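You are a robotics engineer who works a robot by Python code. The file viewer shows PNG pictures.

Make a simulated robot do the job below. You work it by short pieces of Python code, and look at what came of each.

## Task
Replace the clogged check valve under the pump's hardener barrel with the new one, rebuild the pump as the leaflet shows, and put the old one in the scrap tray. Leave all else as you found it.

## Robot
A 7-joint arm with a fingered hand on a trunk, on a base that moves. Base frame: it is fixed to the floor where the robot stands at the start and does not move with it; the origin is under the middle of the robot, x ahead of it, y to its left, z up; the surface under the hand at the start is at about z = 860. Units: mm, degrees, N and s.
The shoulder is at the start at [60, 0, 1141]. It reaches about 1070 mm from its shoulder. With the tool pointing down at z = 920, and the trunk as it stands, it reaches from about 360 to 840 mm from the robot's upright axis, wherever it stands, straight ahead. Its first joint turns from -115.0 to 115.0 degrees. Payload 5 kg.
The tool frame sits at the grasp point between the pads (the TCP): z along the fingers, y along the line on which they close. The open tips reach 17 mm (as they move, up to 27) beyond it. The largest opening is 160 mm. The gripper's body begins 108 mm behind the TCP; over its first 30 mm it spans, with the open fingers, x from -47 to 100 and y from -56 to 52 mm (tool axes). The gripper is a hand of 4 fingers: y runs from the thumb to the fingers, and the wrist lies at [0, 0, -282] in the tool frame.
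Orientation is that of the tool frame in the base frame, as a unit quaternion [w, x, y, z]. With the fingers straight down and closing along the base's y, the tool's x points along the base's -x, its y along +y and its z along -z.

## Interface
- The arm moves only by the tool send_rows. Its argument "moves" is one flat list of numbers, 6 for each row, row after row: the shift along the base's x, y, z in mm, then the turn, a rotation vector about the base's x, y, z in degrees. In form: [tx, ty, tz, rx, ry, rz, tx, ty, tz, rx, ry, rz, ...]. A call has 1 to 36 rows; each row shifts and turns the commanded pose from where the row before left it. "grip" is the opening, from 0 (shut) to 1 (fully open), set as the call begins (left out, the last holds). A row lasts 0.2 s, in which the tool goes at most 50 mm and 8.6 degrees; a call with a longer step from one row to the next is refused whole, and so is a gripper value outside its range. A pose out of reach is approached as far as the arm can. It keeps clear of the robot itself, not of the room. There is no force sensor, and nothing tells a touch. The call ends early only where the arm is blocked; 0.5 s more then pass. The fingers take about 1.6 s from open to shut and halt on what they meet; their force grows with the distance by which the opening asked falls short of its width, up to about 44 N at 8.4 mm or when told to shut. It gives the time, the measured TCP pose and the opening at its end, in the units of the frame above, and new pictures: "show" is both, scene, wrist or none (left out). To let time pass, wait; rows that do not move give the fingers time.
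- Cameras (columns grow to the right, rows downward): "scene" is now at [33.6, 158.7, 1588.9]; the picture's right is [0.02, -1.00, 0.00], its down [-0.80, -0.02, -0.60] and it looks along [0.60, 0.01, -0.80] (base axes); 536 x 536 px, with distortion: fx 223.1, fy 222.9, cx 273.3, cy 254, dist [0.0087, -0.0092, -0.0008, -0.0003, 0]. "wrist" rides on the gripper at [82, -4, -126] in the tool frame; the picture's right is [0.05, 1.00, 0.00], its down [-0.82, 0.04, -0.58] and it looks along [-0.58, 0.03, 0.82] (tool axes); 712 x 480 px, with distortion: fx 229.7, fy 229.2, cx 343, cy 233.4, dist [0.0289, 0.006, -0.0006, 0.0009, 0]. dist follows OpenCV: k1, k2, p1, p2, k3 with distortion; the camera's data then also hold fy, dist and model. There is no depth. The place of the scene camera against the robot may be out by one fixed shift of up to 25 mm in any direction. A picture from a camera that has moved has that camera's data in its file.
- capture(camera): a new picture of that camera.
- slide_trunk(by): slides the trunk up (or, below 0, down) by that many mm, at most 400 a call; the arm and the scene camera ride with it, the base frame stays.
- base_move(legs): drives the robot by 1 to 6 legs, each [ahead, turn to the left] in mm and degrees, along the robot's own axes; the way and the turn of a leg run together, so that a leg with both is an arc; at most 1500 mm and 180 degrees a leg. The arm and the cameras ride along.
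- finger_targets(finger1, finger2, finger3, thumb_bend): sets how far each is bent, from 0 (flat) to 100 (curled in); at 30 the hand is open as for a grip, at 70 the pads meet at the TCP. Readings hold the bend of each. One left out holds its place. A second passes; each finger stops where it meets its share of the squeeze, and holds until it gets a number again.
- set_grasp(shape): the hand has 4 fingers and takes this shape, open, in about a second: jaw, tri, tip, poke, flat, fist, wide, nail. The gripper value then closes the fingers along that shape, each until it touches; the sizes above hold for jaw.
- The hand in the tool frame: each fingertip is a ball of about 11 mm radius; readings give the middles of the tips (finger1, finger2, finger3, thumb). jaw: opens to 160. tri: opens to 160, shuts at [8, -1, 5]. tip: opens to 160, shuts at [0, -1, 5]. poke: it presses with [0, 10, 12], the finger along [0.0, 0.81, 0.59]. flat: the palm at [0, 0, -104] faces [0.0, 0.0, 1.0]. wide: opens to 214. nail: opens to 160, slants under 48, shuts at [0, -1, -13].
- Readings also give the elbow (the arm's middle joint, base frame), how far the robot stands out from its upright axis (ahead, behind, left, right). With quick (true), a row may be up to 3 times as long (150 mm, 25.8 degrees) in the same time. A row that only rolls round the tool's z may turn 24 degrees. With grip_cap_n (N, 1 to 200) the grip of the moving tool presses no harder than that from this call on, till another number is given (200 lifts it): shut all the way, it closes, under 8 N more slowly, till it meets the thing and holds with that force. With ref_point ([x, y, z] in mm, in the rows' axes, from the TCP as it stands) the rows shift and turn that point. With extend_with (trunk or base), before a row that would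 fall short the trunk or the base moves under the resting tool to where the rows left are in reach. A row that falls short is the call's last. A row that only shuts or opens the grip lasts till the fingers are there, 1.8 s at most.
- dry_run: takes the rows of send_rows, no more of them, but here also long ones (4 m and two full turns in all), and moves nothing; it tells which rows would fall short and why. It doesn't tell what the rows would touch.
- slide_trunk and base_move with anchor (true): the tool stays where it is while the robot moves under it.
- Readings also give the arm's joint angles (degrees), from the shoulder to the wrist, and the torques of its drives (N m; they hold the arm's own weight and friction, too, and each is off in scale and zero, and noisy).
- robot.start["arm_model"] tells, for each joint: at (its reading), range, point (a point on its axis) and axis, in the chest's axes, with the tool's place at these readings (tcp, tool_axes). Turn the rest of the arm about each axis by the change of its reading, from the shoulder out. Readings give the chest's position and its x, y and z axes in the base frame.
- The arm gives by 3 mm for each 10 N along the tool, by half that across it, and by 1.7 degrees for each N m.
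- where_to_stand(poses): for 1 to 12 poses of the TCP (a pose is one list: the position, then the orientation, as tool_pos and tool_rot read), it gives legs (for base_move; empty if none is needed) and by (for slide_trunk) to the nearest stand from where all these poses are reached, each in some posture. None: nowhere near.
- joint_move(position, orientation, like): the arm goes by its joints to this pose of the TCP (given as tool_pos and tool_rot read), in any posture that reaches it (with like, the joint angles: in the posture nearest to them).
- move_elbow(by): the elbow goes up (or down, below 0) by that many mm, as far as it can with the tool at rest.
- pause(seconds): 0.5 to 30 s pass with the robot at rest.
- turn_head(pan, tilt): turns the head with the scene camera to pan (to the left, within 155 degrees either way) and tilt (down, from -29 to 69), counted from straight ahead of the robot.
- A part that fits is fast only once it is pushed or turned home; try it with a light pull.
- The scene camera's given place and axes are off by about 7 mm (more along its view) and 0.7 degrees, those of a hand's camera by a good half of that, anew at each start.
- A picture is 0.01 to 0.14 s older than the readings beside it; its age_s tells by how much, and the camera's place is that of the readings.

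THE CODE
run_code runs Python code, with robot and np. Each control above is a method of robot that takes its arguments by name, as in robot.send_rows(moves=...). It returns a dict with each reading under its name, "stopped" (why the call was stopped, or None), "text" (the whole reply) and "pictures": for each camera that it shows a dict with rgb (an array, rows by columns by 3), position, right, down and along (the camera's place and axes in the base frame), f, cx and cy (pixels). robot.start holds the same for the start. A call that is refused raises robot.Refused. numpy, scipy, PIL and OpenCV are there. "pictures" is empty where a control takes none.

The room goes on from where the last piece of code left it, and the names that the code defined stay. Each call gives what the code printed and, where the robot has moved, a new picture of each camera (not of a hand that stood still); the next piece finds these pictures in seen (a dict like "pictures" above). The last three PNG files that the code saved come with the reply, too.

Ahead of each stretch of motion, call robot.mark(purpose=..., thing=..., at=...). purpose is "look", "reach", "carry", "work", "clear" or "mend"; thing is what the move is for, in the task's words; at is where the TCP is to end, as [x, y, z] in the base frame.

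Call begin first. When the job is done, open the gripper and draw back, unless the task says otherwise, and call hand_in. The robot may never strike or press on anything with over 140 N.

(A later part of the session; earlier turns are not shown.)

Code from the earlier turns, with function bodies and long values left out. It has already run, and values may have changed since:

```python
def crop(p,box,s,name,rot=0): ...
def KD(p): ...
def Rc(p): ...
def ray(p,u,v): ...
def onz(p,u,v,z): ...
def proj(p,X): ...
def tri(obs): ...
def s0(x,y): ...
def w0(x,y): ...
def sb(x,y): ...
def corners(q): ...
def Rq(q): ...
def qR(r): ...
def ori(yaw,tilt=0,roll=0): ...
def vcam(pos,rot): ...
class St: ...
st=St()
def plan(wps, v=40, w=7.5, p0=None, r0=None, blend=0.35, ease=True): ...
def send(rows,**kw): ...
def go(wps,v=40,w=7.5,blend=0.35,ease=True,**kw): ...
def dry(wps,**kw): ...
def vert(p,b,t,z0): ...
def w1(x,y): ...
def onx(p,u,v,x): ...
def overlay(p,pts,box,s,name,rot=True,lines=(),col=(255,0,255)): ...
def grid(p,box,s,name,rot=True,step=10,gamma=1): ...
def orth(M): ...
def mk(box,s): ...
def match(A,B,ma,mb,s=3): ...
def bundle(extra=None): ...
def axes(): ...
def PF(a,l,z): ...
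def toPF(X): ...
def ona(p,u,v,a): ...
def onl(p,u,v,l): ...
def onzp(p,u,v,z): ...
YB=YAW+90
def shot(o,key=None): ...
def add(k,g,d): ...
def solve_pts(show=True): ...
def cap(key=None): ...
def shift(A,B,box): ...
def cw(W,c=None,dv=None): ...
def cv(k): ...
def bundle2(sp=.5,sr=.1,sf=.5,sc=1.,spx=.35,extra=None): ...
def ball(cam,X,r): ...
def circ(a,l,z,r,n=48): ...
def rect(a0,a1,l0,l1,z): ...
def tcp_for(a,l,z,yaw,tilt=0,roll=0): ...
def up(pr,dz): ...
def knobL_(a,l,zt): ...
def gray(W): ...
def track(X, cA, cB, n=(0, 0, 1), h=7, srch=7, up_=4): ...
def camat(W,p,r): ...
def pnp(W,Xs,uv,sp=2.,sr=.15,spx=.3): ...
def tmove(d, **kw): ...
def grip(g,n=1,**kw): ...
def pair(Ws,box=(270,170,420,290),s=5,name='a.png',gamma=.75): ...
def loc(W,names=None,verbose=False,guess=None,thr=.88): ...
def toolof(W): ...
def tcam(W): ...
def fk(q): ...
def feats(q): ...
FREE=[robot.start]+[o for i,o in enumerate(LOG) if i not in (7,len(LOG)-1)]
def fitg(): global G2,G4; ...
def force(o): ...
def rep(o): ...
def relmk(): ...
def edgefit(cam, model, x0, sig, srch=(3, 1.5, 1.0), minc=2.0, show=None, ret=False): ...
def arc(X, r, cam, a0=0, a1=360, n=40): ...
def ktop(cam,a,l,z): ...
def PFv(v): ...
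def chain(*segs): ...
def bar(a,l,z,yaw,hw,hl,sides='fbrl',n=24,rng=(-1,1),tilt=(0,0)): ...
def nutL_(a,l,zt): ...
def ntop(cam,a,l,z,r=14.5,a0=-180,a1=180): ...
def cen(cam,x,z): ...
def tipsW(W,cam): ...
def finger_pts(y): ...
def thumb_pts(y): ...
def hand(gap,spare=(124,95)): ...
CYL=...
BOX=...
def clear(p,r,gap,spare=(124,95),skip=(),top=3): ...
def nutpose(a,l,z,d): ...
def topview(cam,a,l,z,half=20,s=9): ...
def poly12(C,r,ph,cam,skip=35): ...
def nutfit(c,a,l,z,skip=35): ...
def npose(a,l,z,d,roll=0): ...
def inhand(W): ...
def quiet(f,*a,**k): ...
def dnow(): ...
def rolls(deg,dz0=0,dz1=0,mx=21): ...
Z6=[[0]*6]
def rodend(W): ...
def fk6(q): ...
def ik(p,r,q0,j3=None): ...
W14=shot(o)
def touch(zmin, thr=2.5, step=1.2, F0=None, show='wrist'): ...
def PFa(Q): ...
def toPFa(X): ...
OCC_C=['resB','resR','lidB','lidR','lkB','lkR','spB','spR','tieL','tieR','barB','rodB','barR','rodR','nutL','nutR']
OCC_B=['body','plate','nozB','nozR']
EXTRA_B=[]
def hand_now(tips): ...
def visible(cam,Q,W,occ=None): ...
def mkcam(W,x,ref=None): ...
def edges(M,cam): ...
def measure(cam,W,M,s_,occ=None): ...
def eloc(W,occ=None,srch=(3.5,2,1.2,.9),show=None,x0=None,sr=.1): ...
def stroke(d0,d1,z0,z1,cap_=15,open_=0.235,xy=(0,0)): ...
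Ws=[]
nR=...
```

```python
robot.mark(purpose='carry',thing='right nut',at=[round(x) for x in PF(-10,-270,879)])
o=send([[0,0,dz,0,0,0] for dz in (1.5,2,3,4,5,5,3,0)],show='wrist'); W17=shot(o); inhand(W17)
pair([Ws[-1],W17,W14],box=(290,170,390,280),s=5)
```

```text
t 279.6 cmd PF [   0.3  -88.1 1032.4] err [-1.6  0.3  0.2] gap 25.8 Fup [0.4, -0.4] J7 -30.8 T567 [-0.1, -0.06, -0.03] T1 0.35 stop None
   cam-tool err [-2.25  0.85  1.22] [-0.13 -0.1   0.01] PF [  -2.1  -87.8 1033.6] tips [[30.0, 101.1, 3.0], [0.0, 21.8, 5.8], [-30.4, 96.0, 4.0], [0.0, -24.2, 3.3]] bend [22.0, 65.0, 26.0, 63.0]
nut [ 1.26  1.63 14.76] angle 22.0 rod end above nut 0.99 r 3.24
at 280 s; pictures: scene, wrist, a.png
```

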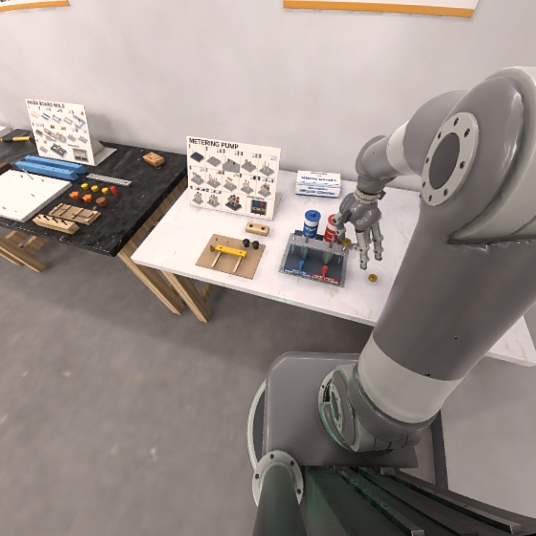

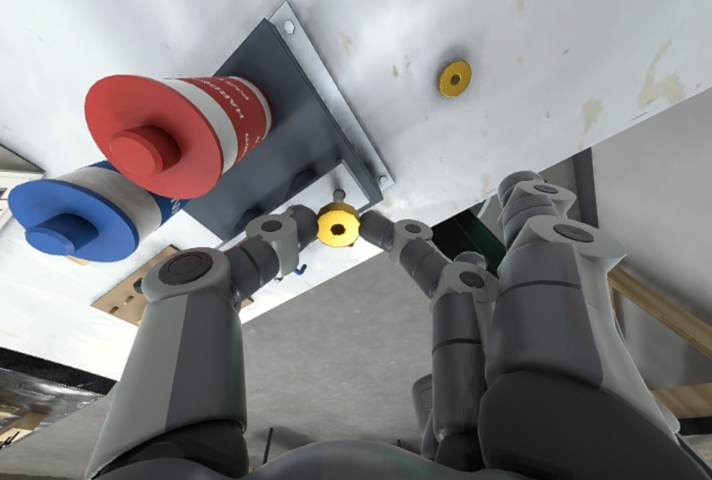

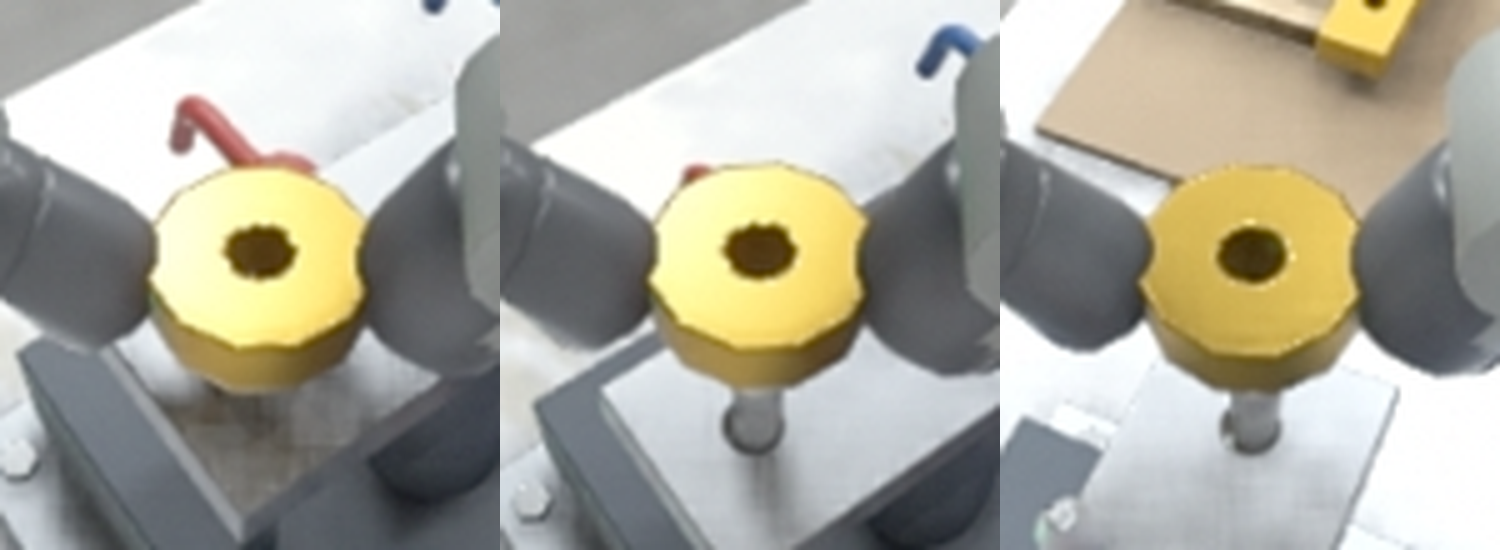

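```python
NRm=(PF(-10,-175,878.2),ori(YB+18)); OCC_C.remove('nutR')
robot.mark(purpose='carry',thing='right nut',at=[round(x) for x in NRm[0]])
o=send(chain(([(PF(-2,-110,1045),ori(YB+42)),(PF(-10,-178,1020),ori(YB+20)),(PF(-10,-175,950),ori(YB+18)),up(NRm,8)],{}),([NRm],dict(v=4,ease=False)))
       ,show='wrist'); NR_B=shot(o); c=eloc(NR_B); inhand(NR_B)
```

```text
t 282.1 cmd PF [ -10.  -175.   878.2] err [-1.5 -0.3 -0.4] gap 25.8 Fup [-3.6, 4.4] J7 -33.5 T567 [-0.17, -0.1, 0.03] T1 0.36 stop None
   cam-tool err [-1.23 -0.1  -0.8 ] [ 0.08 -0.04  0.06] PF [ -11.2 -175.4  877.4] tips [[30.0, 101.1, 3.0], [0.0, 21.8, 5.8], [-30.4, 96.0, 4.0], [0.0, -24.2, 3.3]] bend [22.0, 65.0, 26.0, 63.0]
   eloc n=32 mad 0.14 tool PF [ -11.27 -175.37  877.5 ] vis-cmd [-1.27 -0.37 -0.7 ] [ 0.04 -0.41  0.1 ]
nut [ 0.82  1.71 14.95] angle 22.8 rod end above nut 1.13 r 3.31
at 282 s; pictures: scene, wrist
```

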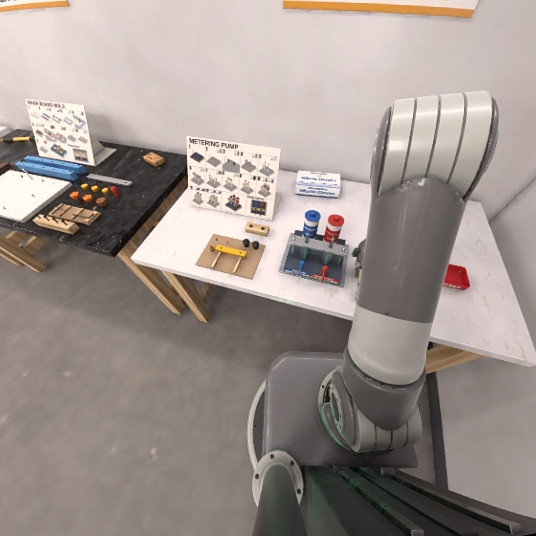

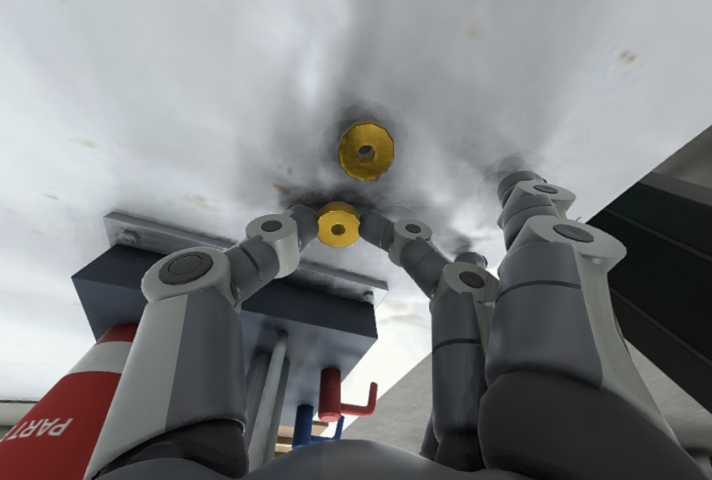

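```python
robot.mark(purpose='clear',thing='right nut',at=[round(x) for x in st.p+[0,0,120]])
o=send(Z6+[[0,0,1,0,0,0]]+Z6,grip=0.28,show='wrist'); NR_C=shot(o); NR_Cpose=(st.p.copy(),st.r); inhand(NR_C)
pair([NR_B,NR_C],box=(280,180,410,280),s=6,name='b.png')
assert NR_C['tips'][1,1]>29 and NR_C['tips'][3,1]<-31
o=go([(st.p+[0,0,60],None),(PF(-10,-178,1080),ori(YB+8))])
robot.mark(purpose='reach',thing='top plate',at=[round(x) for x in PF(-.5,-.5,983)])
robot.set_grasp(shape='jaw')
print(clear(PF(-.5,-.5,982),ori(YB+.3),54,spare=(None,),skip=('plate','nutL','nutR'),top=4))
o=send(np.r_[plan([(PF(-3,-40,1090),ori(YB+.3)),(PF(-.5,-.5,1075),None),(PF(-.5,-.5,1015),None)])[0],Z6],grip=0.34,show='wrist'); W18=shot(o); FREE.append(o); c18=eloc(W18); print(o['joint angles'])
xp=edgefit(c18,lambda x:bar(x[0],x[1],988.3,x[2],x[3],x[4],sides='fbr',rng=(-1,-.1))+bar(x[0],x[1],988.3,x[2],x[3],x[4],sides='fbl',rng=(.3,1)),[-.5,-.5,0.3,20,105],[2,2,1,1,1],srch=(2,1.2,.8))
overlay(c18,[],(250,40,440,320),4.5,'a.png',lines=bar(xp[0],xp[1],988.3,*xp[2:])+tipsW(W18,c18))
```

```text
t 284.0 cmd PF [ -10.  -175.   879.2] err [-1.7  0.5  0.8] gap 46.7 Fup [-1.5, 1.3] J7 -33.4 T567 [-0.13, 0.01, -0.03] T1 0.47 stop None
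   cam-tool err [-1.54  0.38 -0.67] [ 0.02 -0.03  0.04] PF [ -11.6 -175.   878.5] tips [[30.4, 123.3, -13.3], [-0.1, 34.6, 6.2], [-30.2, 121.9, -12.3], [-0.1, -35.2, 4.4]] bend [2.0, 58.0, 3.0, 59.0]
nut [ 1.18 -0.18 14.69] angle 22.8 rod end above nut 0.96 r 3.36
t 285.9 cmd PF [ -10. -178. 1080.] err [-2.5  0.5  0.5] gap 45.8 Fup [-1.0, 0.8] J7 2.1 T567 [-0.22, -0.2, 0.0] T1 0.52 stop None
[(4.8, 'lidR', 'th_1'), (5.3, 'lidB', 'th_1'), (8.9, 'resR', 'th_1'), (9.4, 'resB', 'th_1')]
t 289.1 cmd PF [  -0.5   -0.5 1015. ] err [-1.6  1.3 -1.4] gap 55.8 Fup [-2.7, 1.5] J7 24.8 T567 [-0.19, 0.04, -0.05] T1 0.13 stop None
   cam-tool err [-1.97  0.75 -0.56] [0.17 0.33 0.04] PF [  -2.6   -0.3 1014.4] tips [[30.1, 36.9, 6.4], [0.2, 37.0, 7.3], [-29.8, 36.6, 6.6], [0.0, -41.3, 3.2]] bend [57.0, 57.0, 57.0, 55.0]
   eloc n=224 mad 0.14 tool PF [  -2.41   -0.38 1014.65] vis-cmd [-1.91  0.12 -0.35] [0.02 0.3  0.09]
[-30.2, 16.8, -31.1, 113.0, -152.5, -62.3, 24.8]
   edgefit [ -0.76  -0.76   0.16  19.6  104.28] n 102 / 116 mad 0.11
at 289 s; pictures: scene, wrist, b.png, a.png
```

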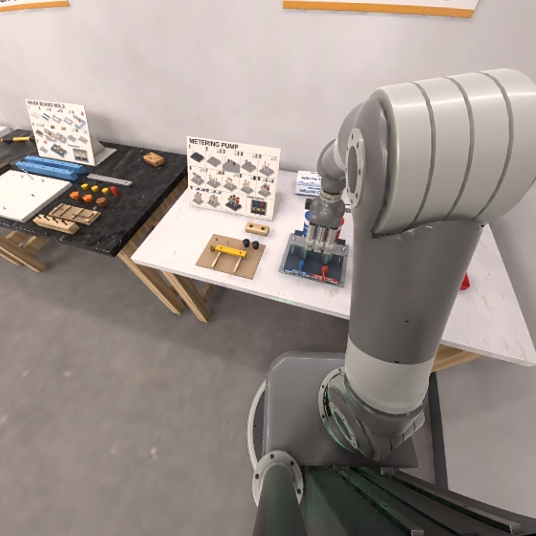

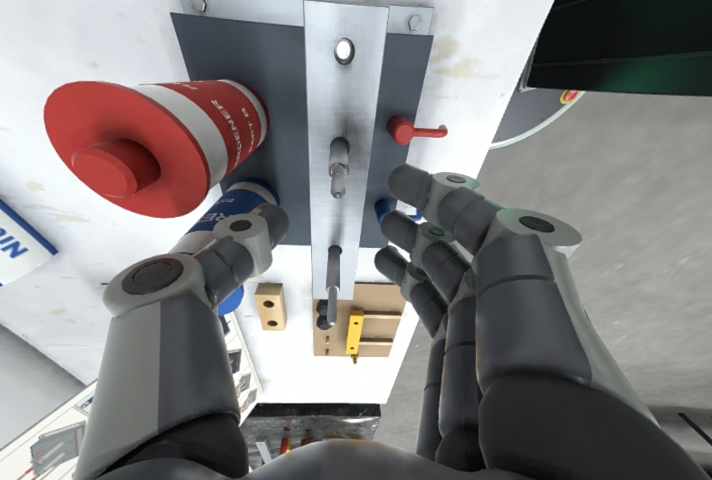

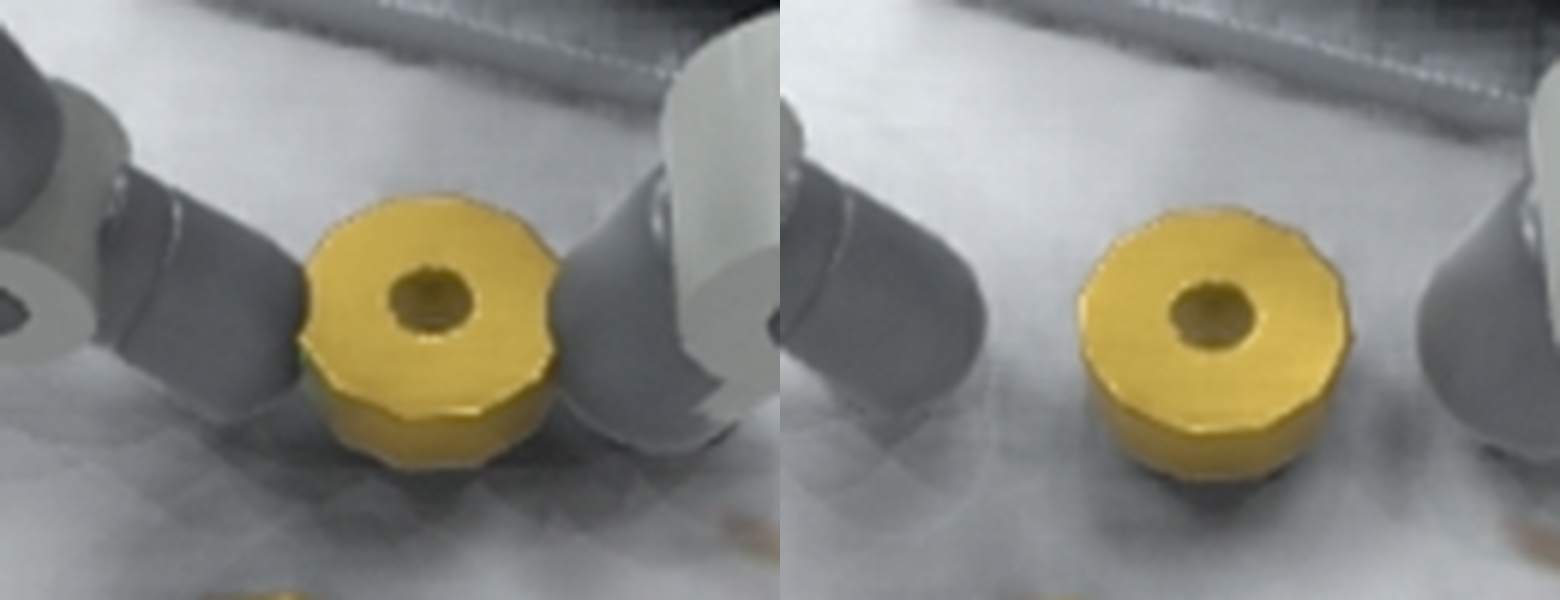

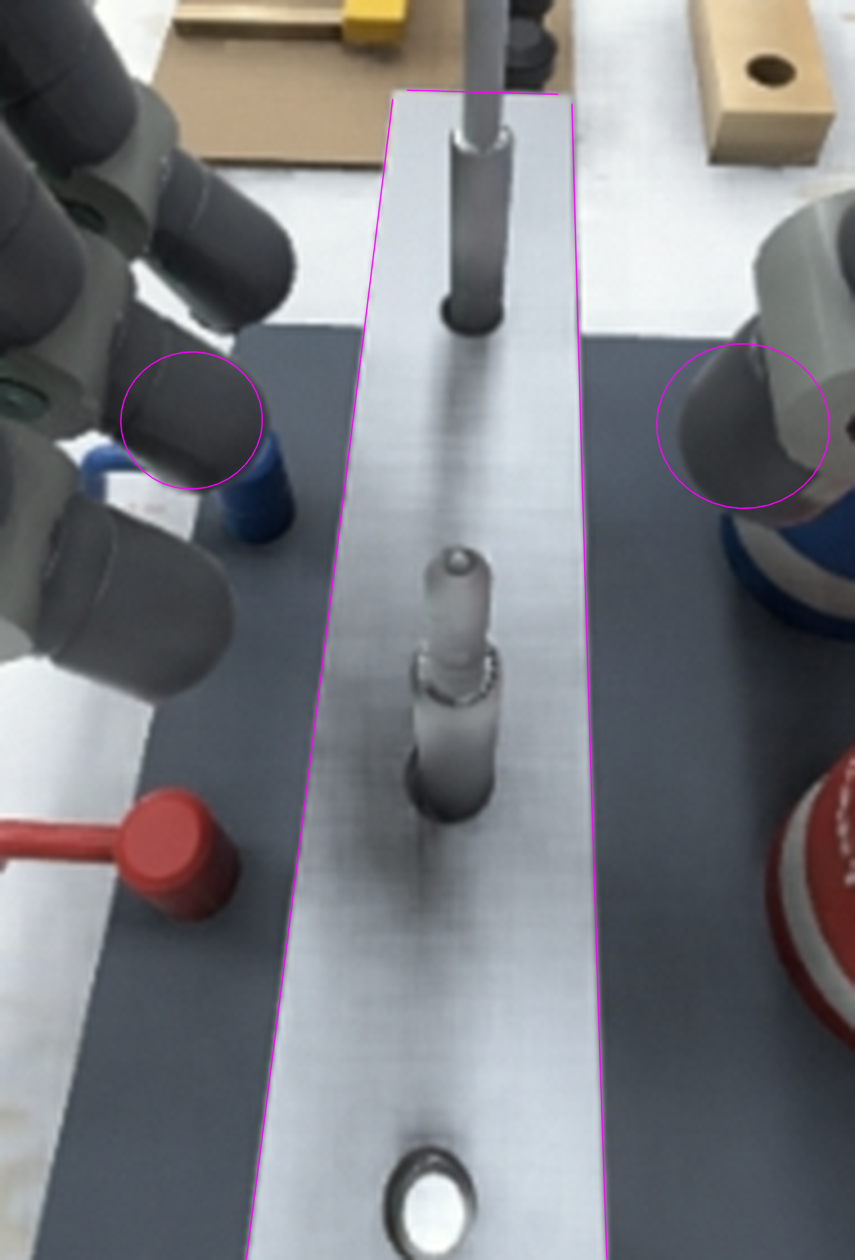

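```python
import inspect
print(st.p, toPF(st.p))
```

```text
[ 531.59   23.66 1015.  ] [  -0.5   -0.5 1015. ]
at 289 s; pictures: none, as the robot has not moved
```

```python
print(CYL,BOX,OCC_C,OCC_B,EXTRA_B)
W=cap()
from PIL import Image
Image.fromarray(W['rgb']).resize((1424,960),Image.LANCZOS).save('w.png')
S=robot.capture(camera='scene')['pictures']['scene']
Image.fromarray(S['rgb']).resize((1072,1072),Image.LANCZOS).save('s.png')
```

```text
{'resB': (90, 42.3, 26, 902, 1027), 'resR': (90, -42, 26, 902, 1027), 'lidB': (90, 42.3, 29, 1024, 1031), 'lidR': (90, -42, 29, 1024, 1031), 'lkB': (90, 42.3, 10, 1031, 1048), 'lkR': (90, -42, 10, 1031, 1048), 'spB': (-54, 42.2, 9.5, 902, 936), 'spR': (-53.5, -42, 9.5, 902, 936), 'tieL': (-1, 88.3, 4.2, 902, 1007), 'tieR': (-0.5, -87.7, 4.2, 902, 1007), 'barB': (-0.5, 42.6, 16, 902, 978.5), 'rodB': (-0.5, 43, 5, 978, 1056), 'barR': (-0.5, -41.7, 16, 902, 978.5), 'rodR': (-0.5, -41.5, 5, 978, 1056), 'nutL': (-1, 88.3, 15, 988, 1004.5), 'nutR': (-0.5, -87.7, 15, 988, 1004.5)} {'body': (-71, 124, -104, 105, 865, 902.5), 'plate': (-20.7, 19, -105, 105, 978.5, 988.5), 'nozB': (-97, -54, 38, 46.5, 905, 932), 'nozR': (-97, -54, -46, -38, 905, 932)} ['resB', 'resR', 'lidB', 'lidR', 'lkB', 'lkR', 'spB', 'spR', 'tieL', 'tieR', 'barB', 'rodB', 'barR', 'rodR'] ['body', 'plate', 'nozB', 'nozR'] [(-5, 25, 228, 300, 868, 903), (-60, -34, 266, 395, 878, 889)]
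   cap err [-1.97  0.75 -0.56] [0.17 0.33 0.04] PF [  -2.6   -0.3 1014.4] age 0.125 tips None
at 289 s; pictures: w.png, s.png
```

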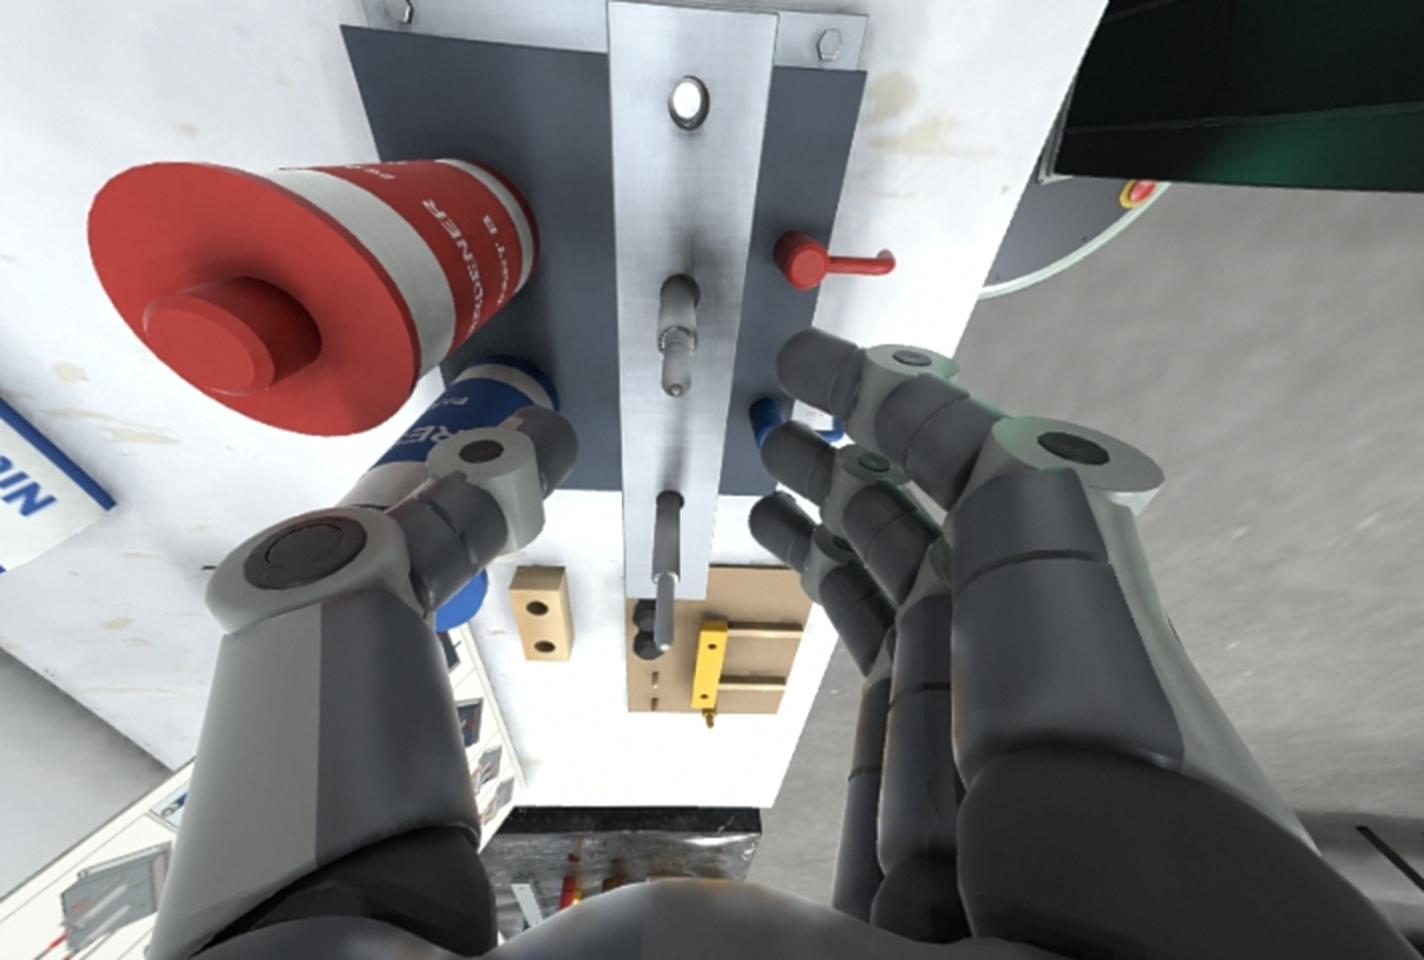

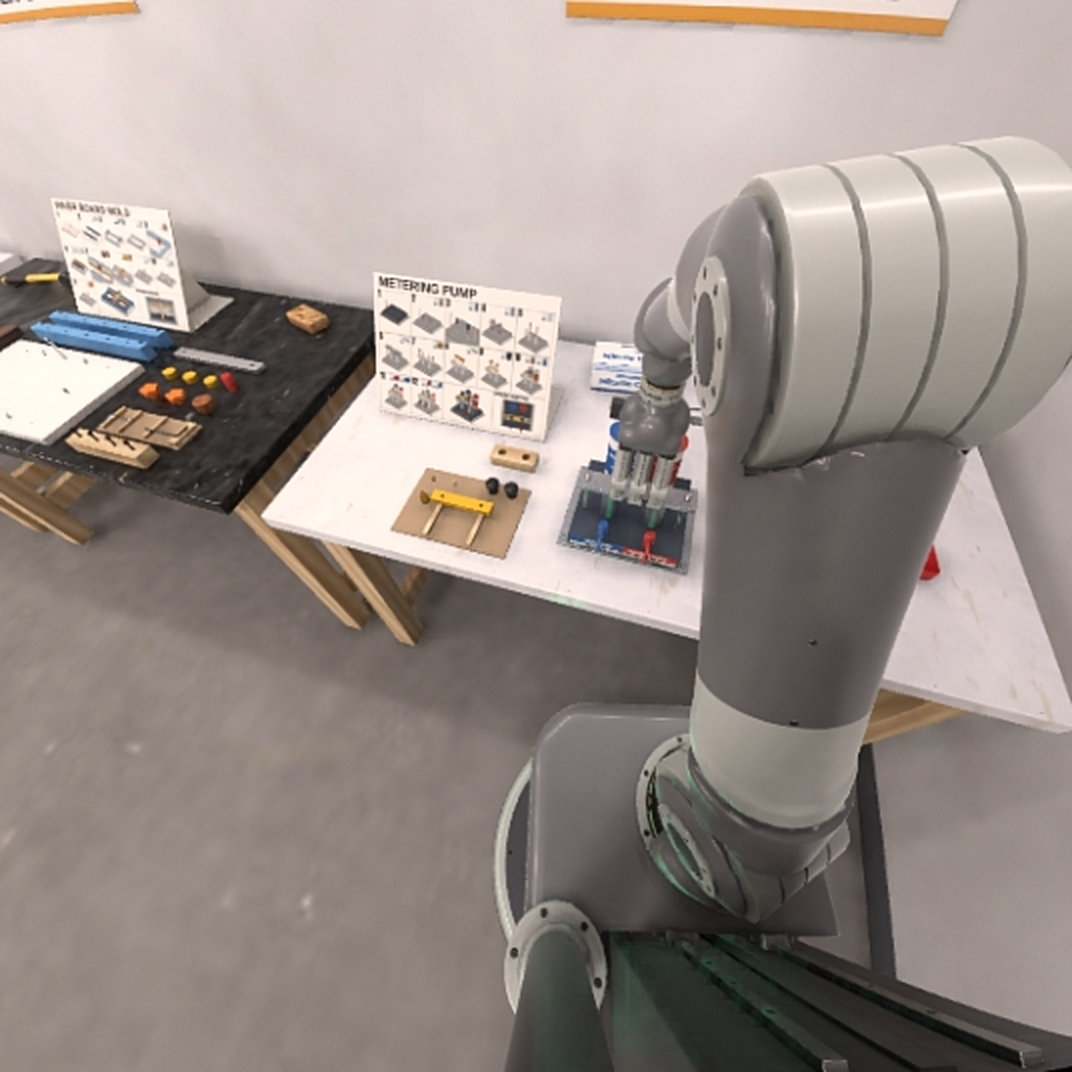

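```python
print(clear(PF(-0.6,-0.7,983),ori(YB),56,spare=(None,),skip=('nutL','nutR','plate')))
tgt=PF(1.0,-0.8,983.4)
robot.mark(purpose='reach',thing='top plate',at=[float(x) for x in tgt])
rows=plan([(tgt,None)],v=12)[0]
o=send(np.r_[rows,Z6],show='wrist'); W=shot(o,'PL_0'); c=eloc(W,show='a.png')
x=edgefit(c,lambda x:bar(x[0],x[1],988.5,x[2],x[3],104.5,'fbr',rng=(-1,-.2)),[-0.76,-0.76,0.16,20],[1,1,1,.3],srch=(2,1.2,.8))
```

```text
[(4.6, 'lidR', 'th_1'), (6.0, 'lidB', 'th_1'), (8.7, 'resR', 'th_1')]
t 290.3 cmd PF [  1.   -0.8 983.4] err [-2.2  0.2  0.9] gap 55.1 Fup [-2.3, 0.1] J7 21.2 T567 [-0.06, 0.06, -0.01] T1 0.25 stop None
   cam-tool err [-1.53 -1.44 -0.87] [0.01 0.3  0.  ] PF [ -0.1  -2.6 982.5] tips [[29.7, 37.7, 6.3], [0.1, 37.6, 6.3], [-30.0, 37.2, 6.2], [0.2, -40.0, 3.7]] bend [57.0, 56.0, 56.0, 56.0]
   eloc n=200 mad 0.14 tool PF [ -1.08  -2.07 983.33] vis-cmd [-2.08 -1.27 -0.07] [-0.04  0.37  0.1 ]
   edgefit [-0.61 -0.76  0.01 19.51] n 46 / 58 mad 0.09
at 290 s; pictures: scene, wrist, a.png
```

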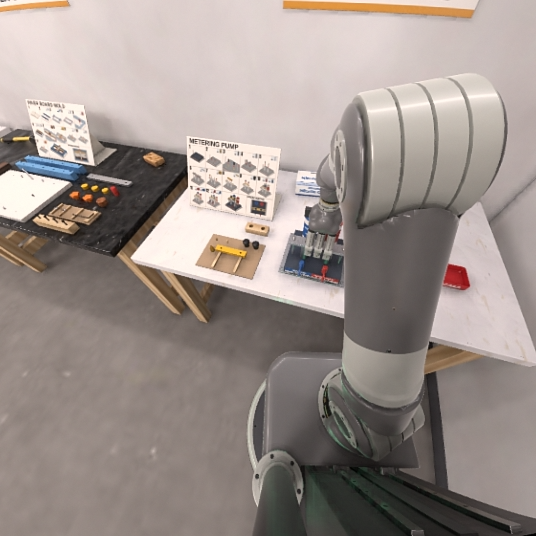

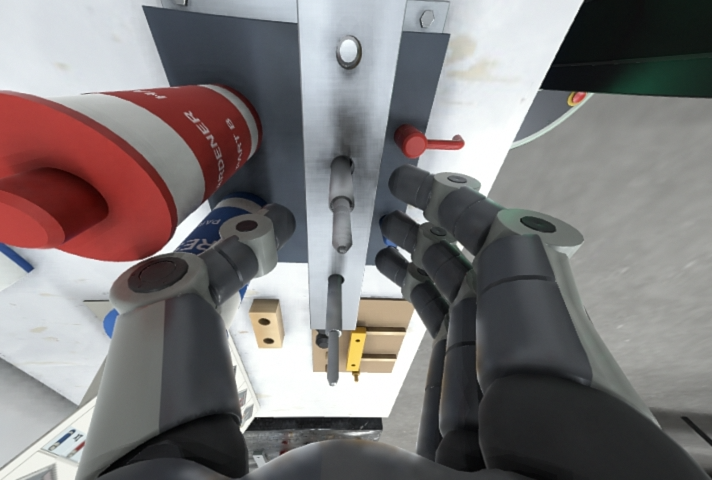

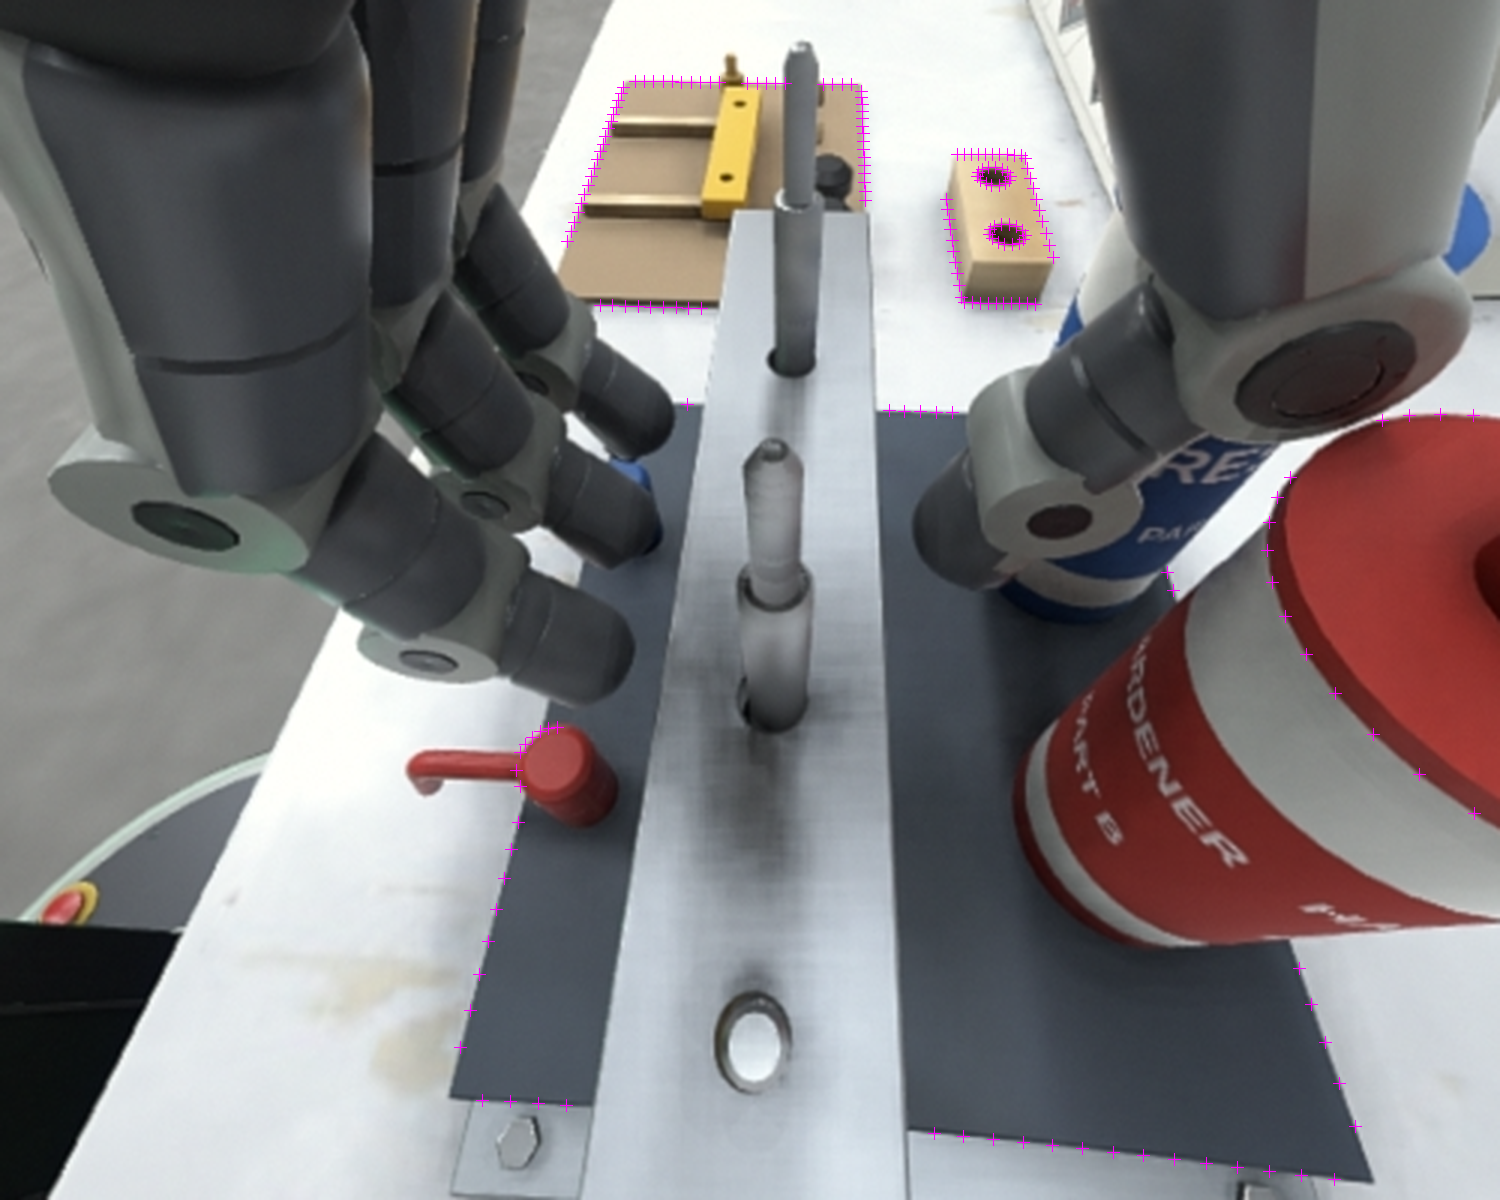

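```python
rows=np.array(Z6*3,float); rows[0,:3]=PFv([0.5,0.8,-0.2])
o=send(rows,grip=0,grip_cap_n=25)
o=send(Z6*2,show='wrist'); W=shot(o,'PL_A'); PL_A=W; PL=(st.p.copy(),st.r); c=eloc(W,show='a.png')
x=edgefit(c,lambda x:bar(x[0],x[1],988.5,x[2],x[3],104.5,'fbr',rng=(-1,-.3)),[-0.76,-0.76,0.16,20],[1,1,1,.3],srch=(2,1.2,.8))
```

```text
t 292.1 cmd PF [  1.5   0.  983.2] err [-1.6  0.6 -0.4] gap 36.6 Fup [-2.9, -1.5] J7 21.3 T567 [-0.03, 0.21, 0.04] T1 0.4 stop None
t 292.6 cmd PF [  1.5   0.  983.2] err [-1.6  0.6 -0.4] gap 36.6 Fup [-3.3, -2.4] J7 21.3 T567 [0.1, 0.26, -0.01] T1 0.3 stop None
   cam-tool err [-1.94  1.48  0.  ] [-0.    0.35 -0.06] PF [ -0.8   0.9 983.2] tips [[30.2, 26.4, 6.9], [-0.5, 26.7, 5.9], [-29.5, 26.7, 5.7], [0.7, -29.9, 3.6]] bend [62.0, 62.0, 62.0, 61.0]
   eloc n=180 mad 0.14 tool PF [ -0.4   -0.41 982.92] vis-cmd [-1.9  -0.41 -0.28] [-0.03  0.34  0.08]
   edgefit [-0.18 -0.76  0.17 20.13] n 32 / 58 mad 0.11
at 293 s; pictures: scene, wrist, a.png
```

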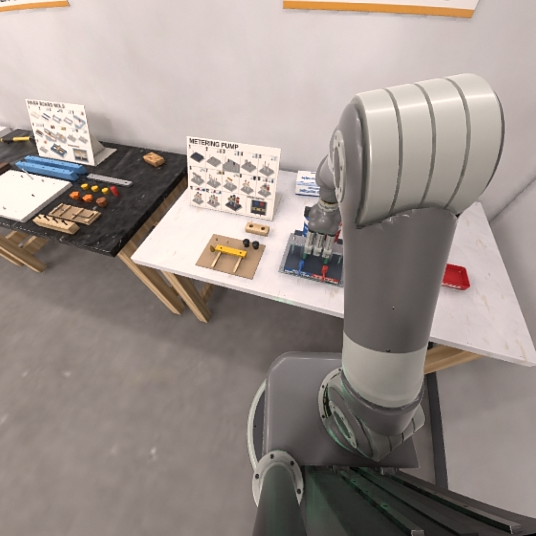

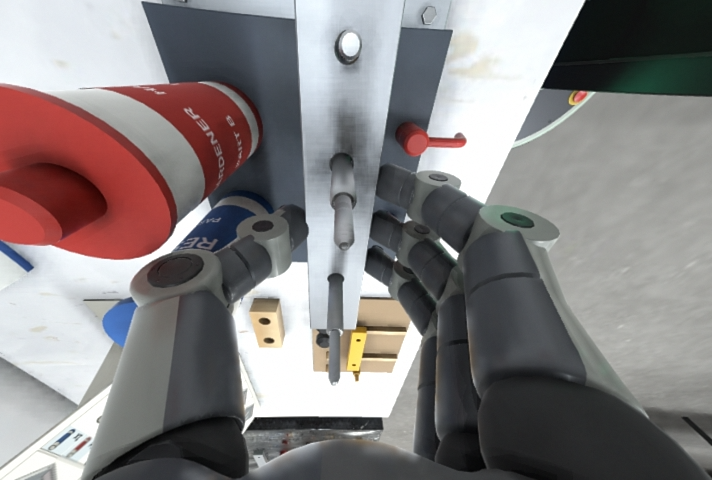

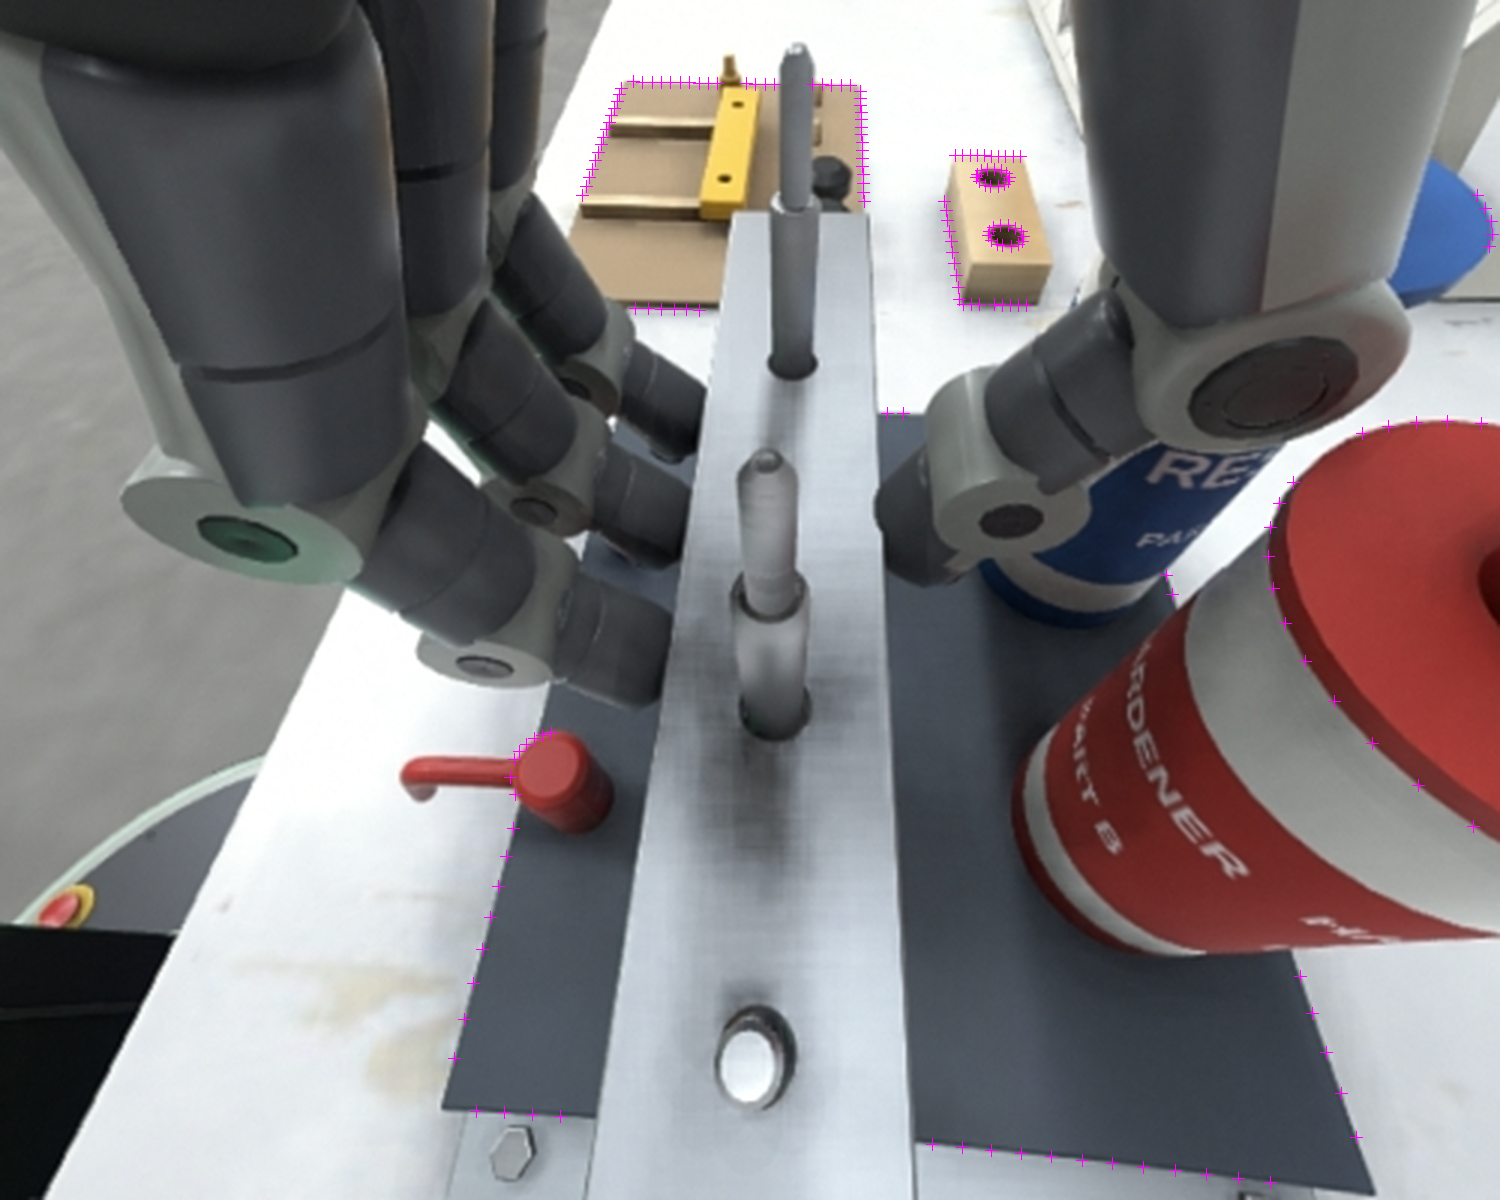

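```python
robot.mark(purpose='carry',thing='top plate',at=[float(x) for x in PF(-117,330,883)])
rows=plan([(PF(1.2,0,987),None),(PF(1.2,0,1016),None)],v=4.5)[0]
o=send(np.r_[rows,Z6],show='wrist'); W=shot(o,'PL_1'); c=eloc(W,show='a.png')
cc=camat(W,c['tp'],c['tr'])
x=edgefit(c,lambda x:bar(x[0],x[1],x[3],x[2],20,104.5,'fbr',rng=(-1,-.3)),[toPF(c['tp'])[0],-0.76,0.16,toPF(c['tp'])[2]+5.5],[1,1,1,1],srch=(2,1.2,.8))
```

```text
t 295.0 cmd PF [   1.2    0.  1016. ] err [-1.9  0.8  0.1] gap 36.6 Fup [-3.8, -1.6] J7 24.7 T567 [-0.04, -0.1, 0.08] T1 0.12 stop None
   cam-tool err [-2.11  1.05 -0.48] [-0.    0.26  0.13] PF [  -1.1    0.5 1015.5] tips [[30.2, 26.4, 6.9], [-0.5, 26.7, 5.9], [-29.5, 26.7, 5.7], [0.7, -29.9, 3.6]] bend [62.0, 62.0, 62.0, 61.0]
   eloc n=190 mad 0.14 tool PF [   0.13   -0.67 1015.62] vis-cmd [-1.07 -0.67 -0.38] [0.01 0.25 0.08]
   edgefit [   0.49   -0.76    0.18 1020.9 ] n 30 / 58 mad 0.14
at 295 s; pictures: scene, wrist, a.png
```

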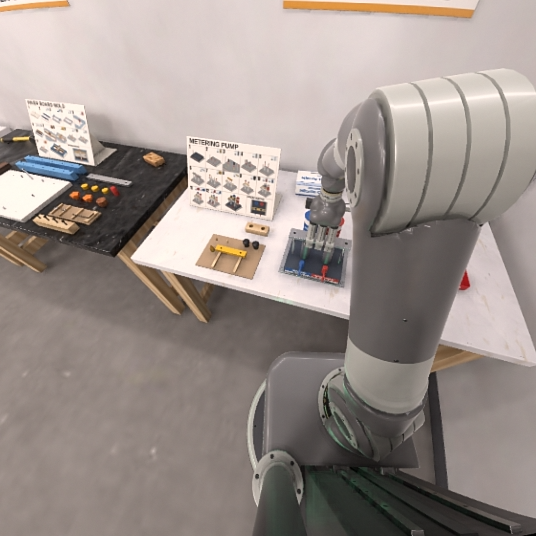

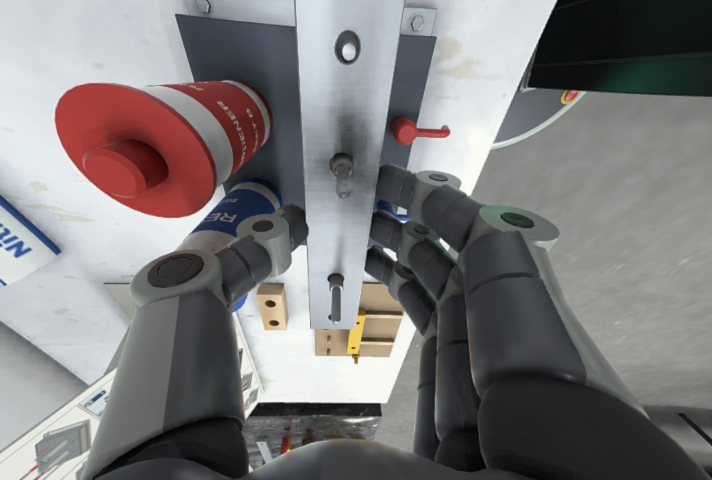

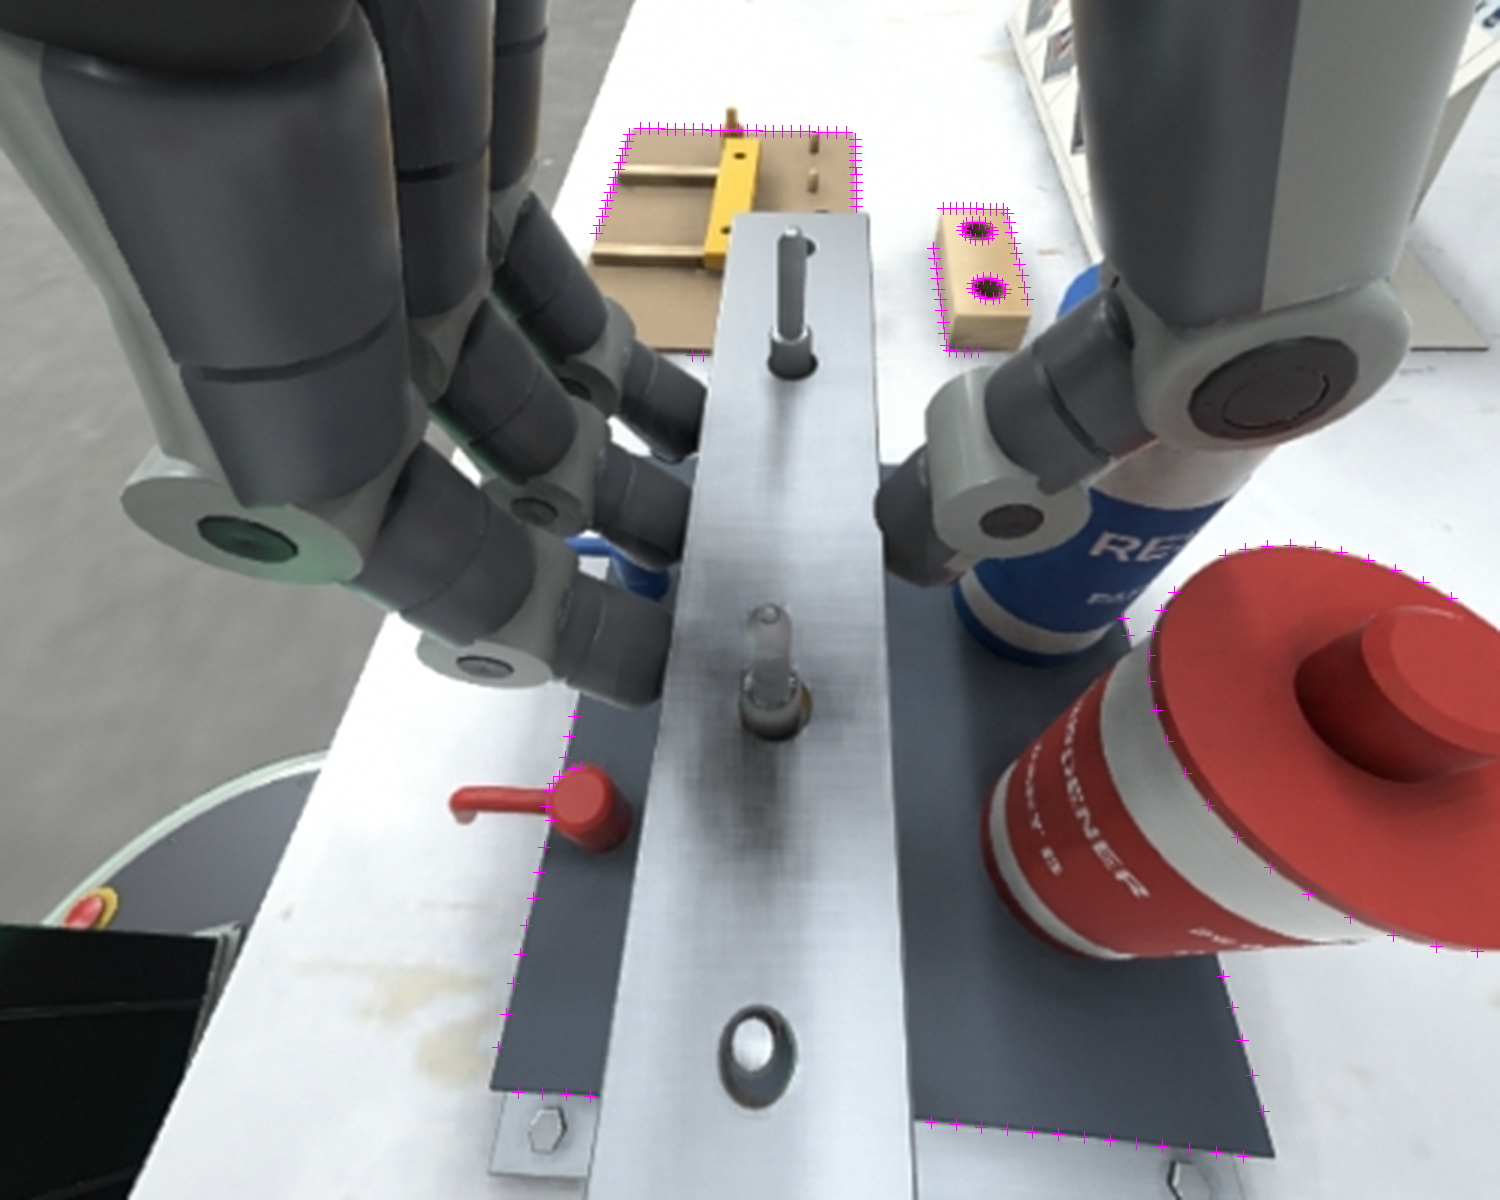

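```python
BOX['yoke']=(-59.5,-34.5,266,394,878,888.5); BOX['st1']=(-131,-37,280.5,289.5,868,878); BOX['st2']=(-131,-37,371,380,868,878); BOX['mat']=(-137,33.6,209.6,450.7,860,868.1)
for g in (37,48,55): print(g,clear(PF(-118,330.3,882.5),ori(YB),g,spare=(None,),top=4))
rows=chain(([(PF(0.7,0,1072),None)],dict(v=9)),([(PF(0,0,1084),None),(PF(-70,70,1088),None),(PF(-117,310,985),None),(PF(-117,330.3,935),None),(PF(-117,330.3,903),None)],dict(v=32)))
print(robot.dry_run(moves=[round(float(x),3) for x in rows.ravel()])['text'],len(rows))
o=send(np.r_[rows,Z6],show='wrist'); W=shot(o,'PL_2')
grid(W,(100,0,600,400),3,'a.png')
```

```text
37 [(3.9, 'mat', 'th_0'), (9.7, 'st2', 'f3_0'), (9.8, 'st1', 'f1_0'), (10.2, 'yoke', 'th_0')]
48 [(3.9, 'mat', 'th_0'), (6.5, 'yoke', 'th_0'), (14.5, 'st1', 'f1_0'), (14.5, 'st2', 'f3_0')]
55 [(3.9, 'mat', 'th_0'), (3.9, 'yoke', 'th_0'), (17.7, 'st1', 'f1_0'), (17.7, 'st2', 'f3_0')]
every row is in reach
fingertips at the last pose, as now bent (base frame): [[467.0, 351.0, 897.0], [474.0, 380.0, 897.0], [482.0, 409.0, 897.0], [529.0, 366.0, 899.0]] 24
t 300.2 cmd PF [-117.   330.3  903. ] err [-2.2  1.7  0.3] gap 36.6 Fup [-4.1, 0.2] J7 54.1 T567 [-0.14, 0.07, -0.07] T1 0.16 stop None
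   cam-tool err [-1.15  1.73 -0.08] [-0.06  0.32 -0.07] PF [-118.6  331.7  902.9] tips [[30.2, 26.4, 6.9], [-0.5, 26.7, 5.9], [-29.5, 26.7, 5.7], [0.7, -29.9, 3.6]] bend [62.0, 62.0, 62.0, 61.0]
at 300 s; pictures: scene, wrist, a.png
```

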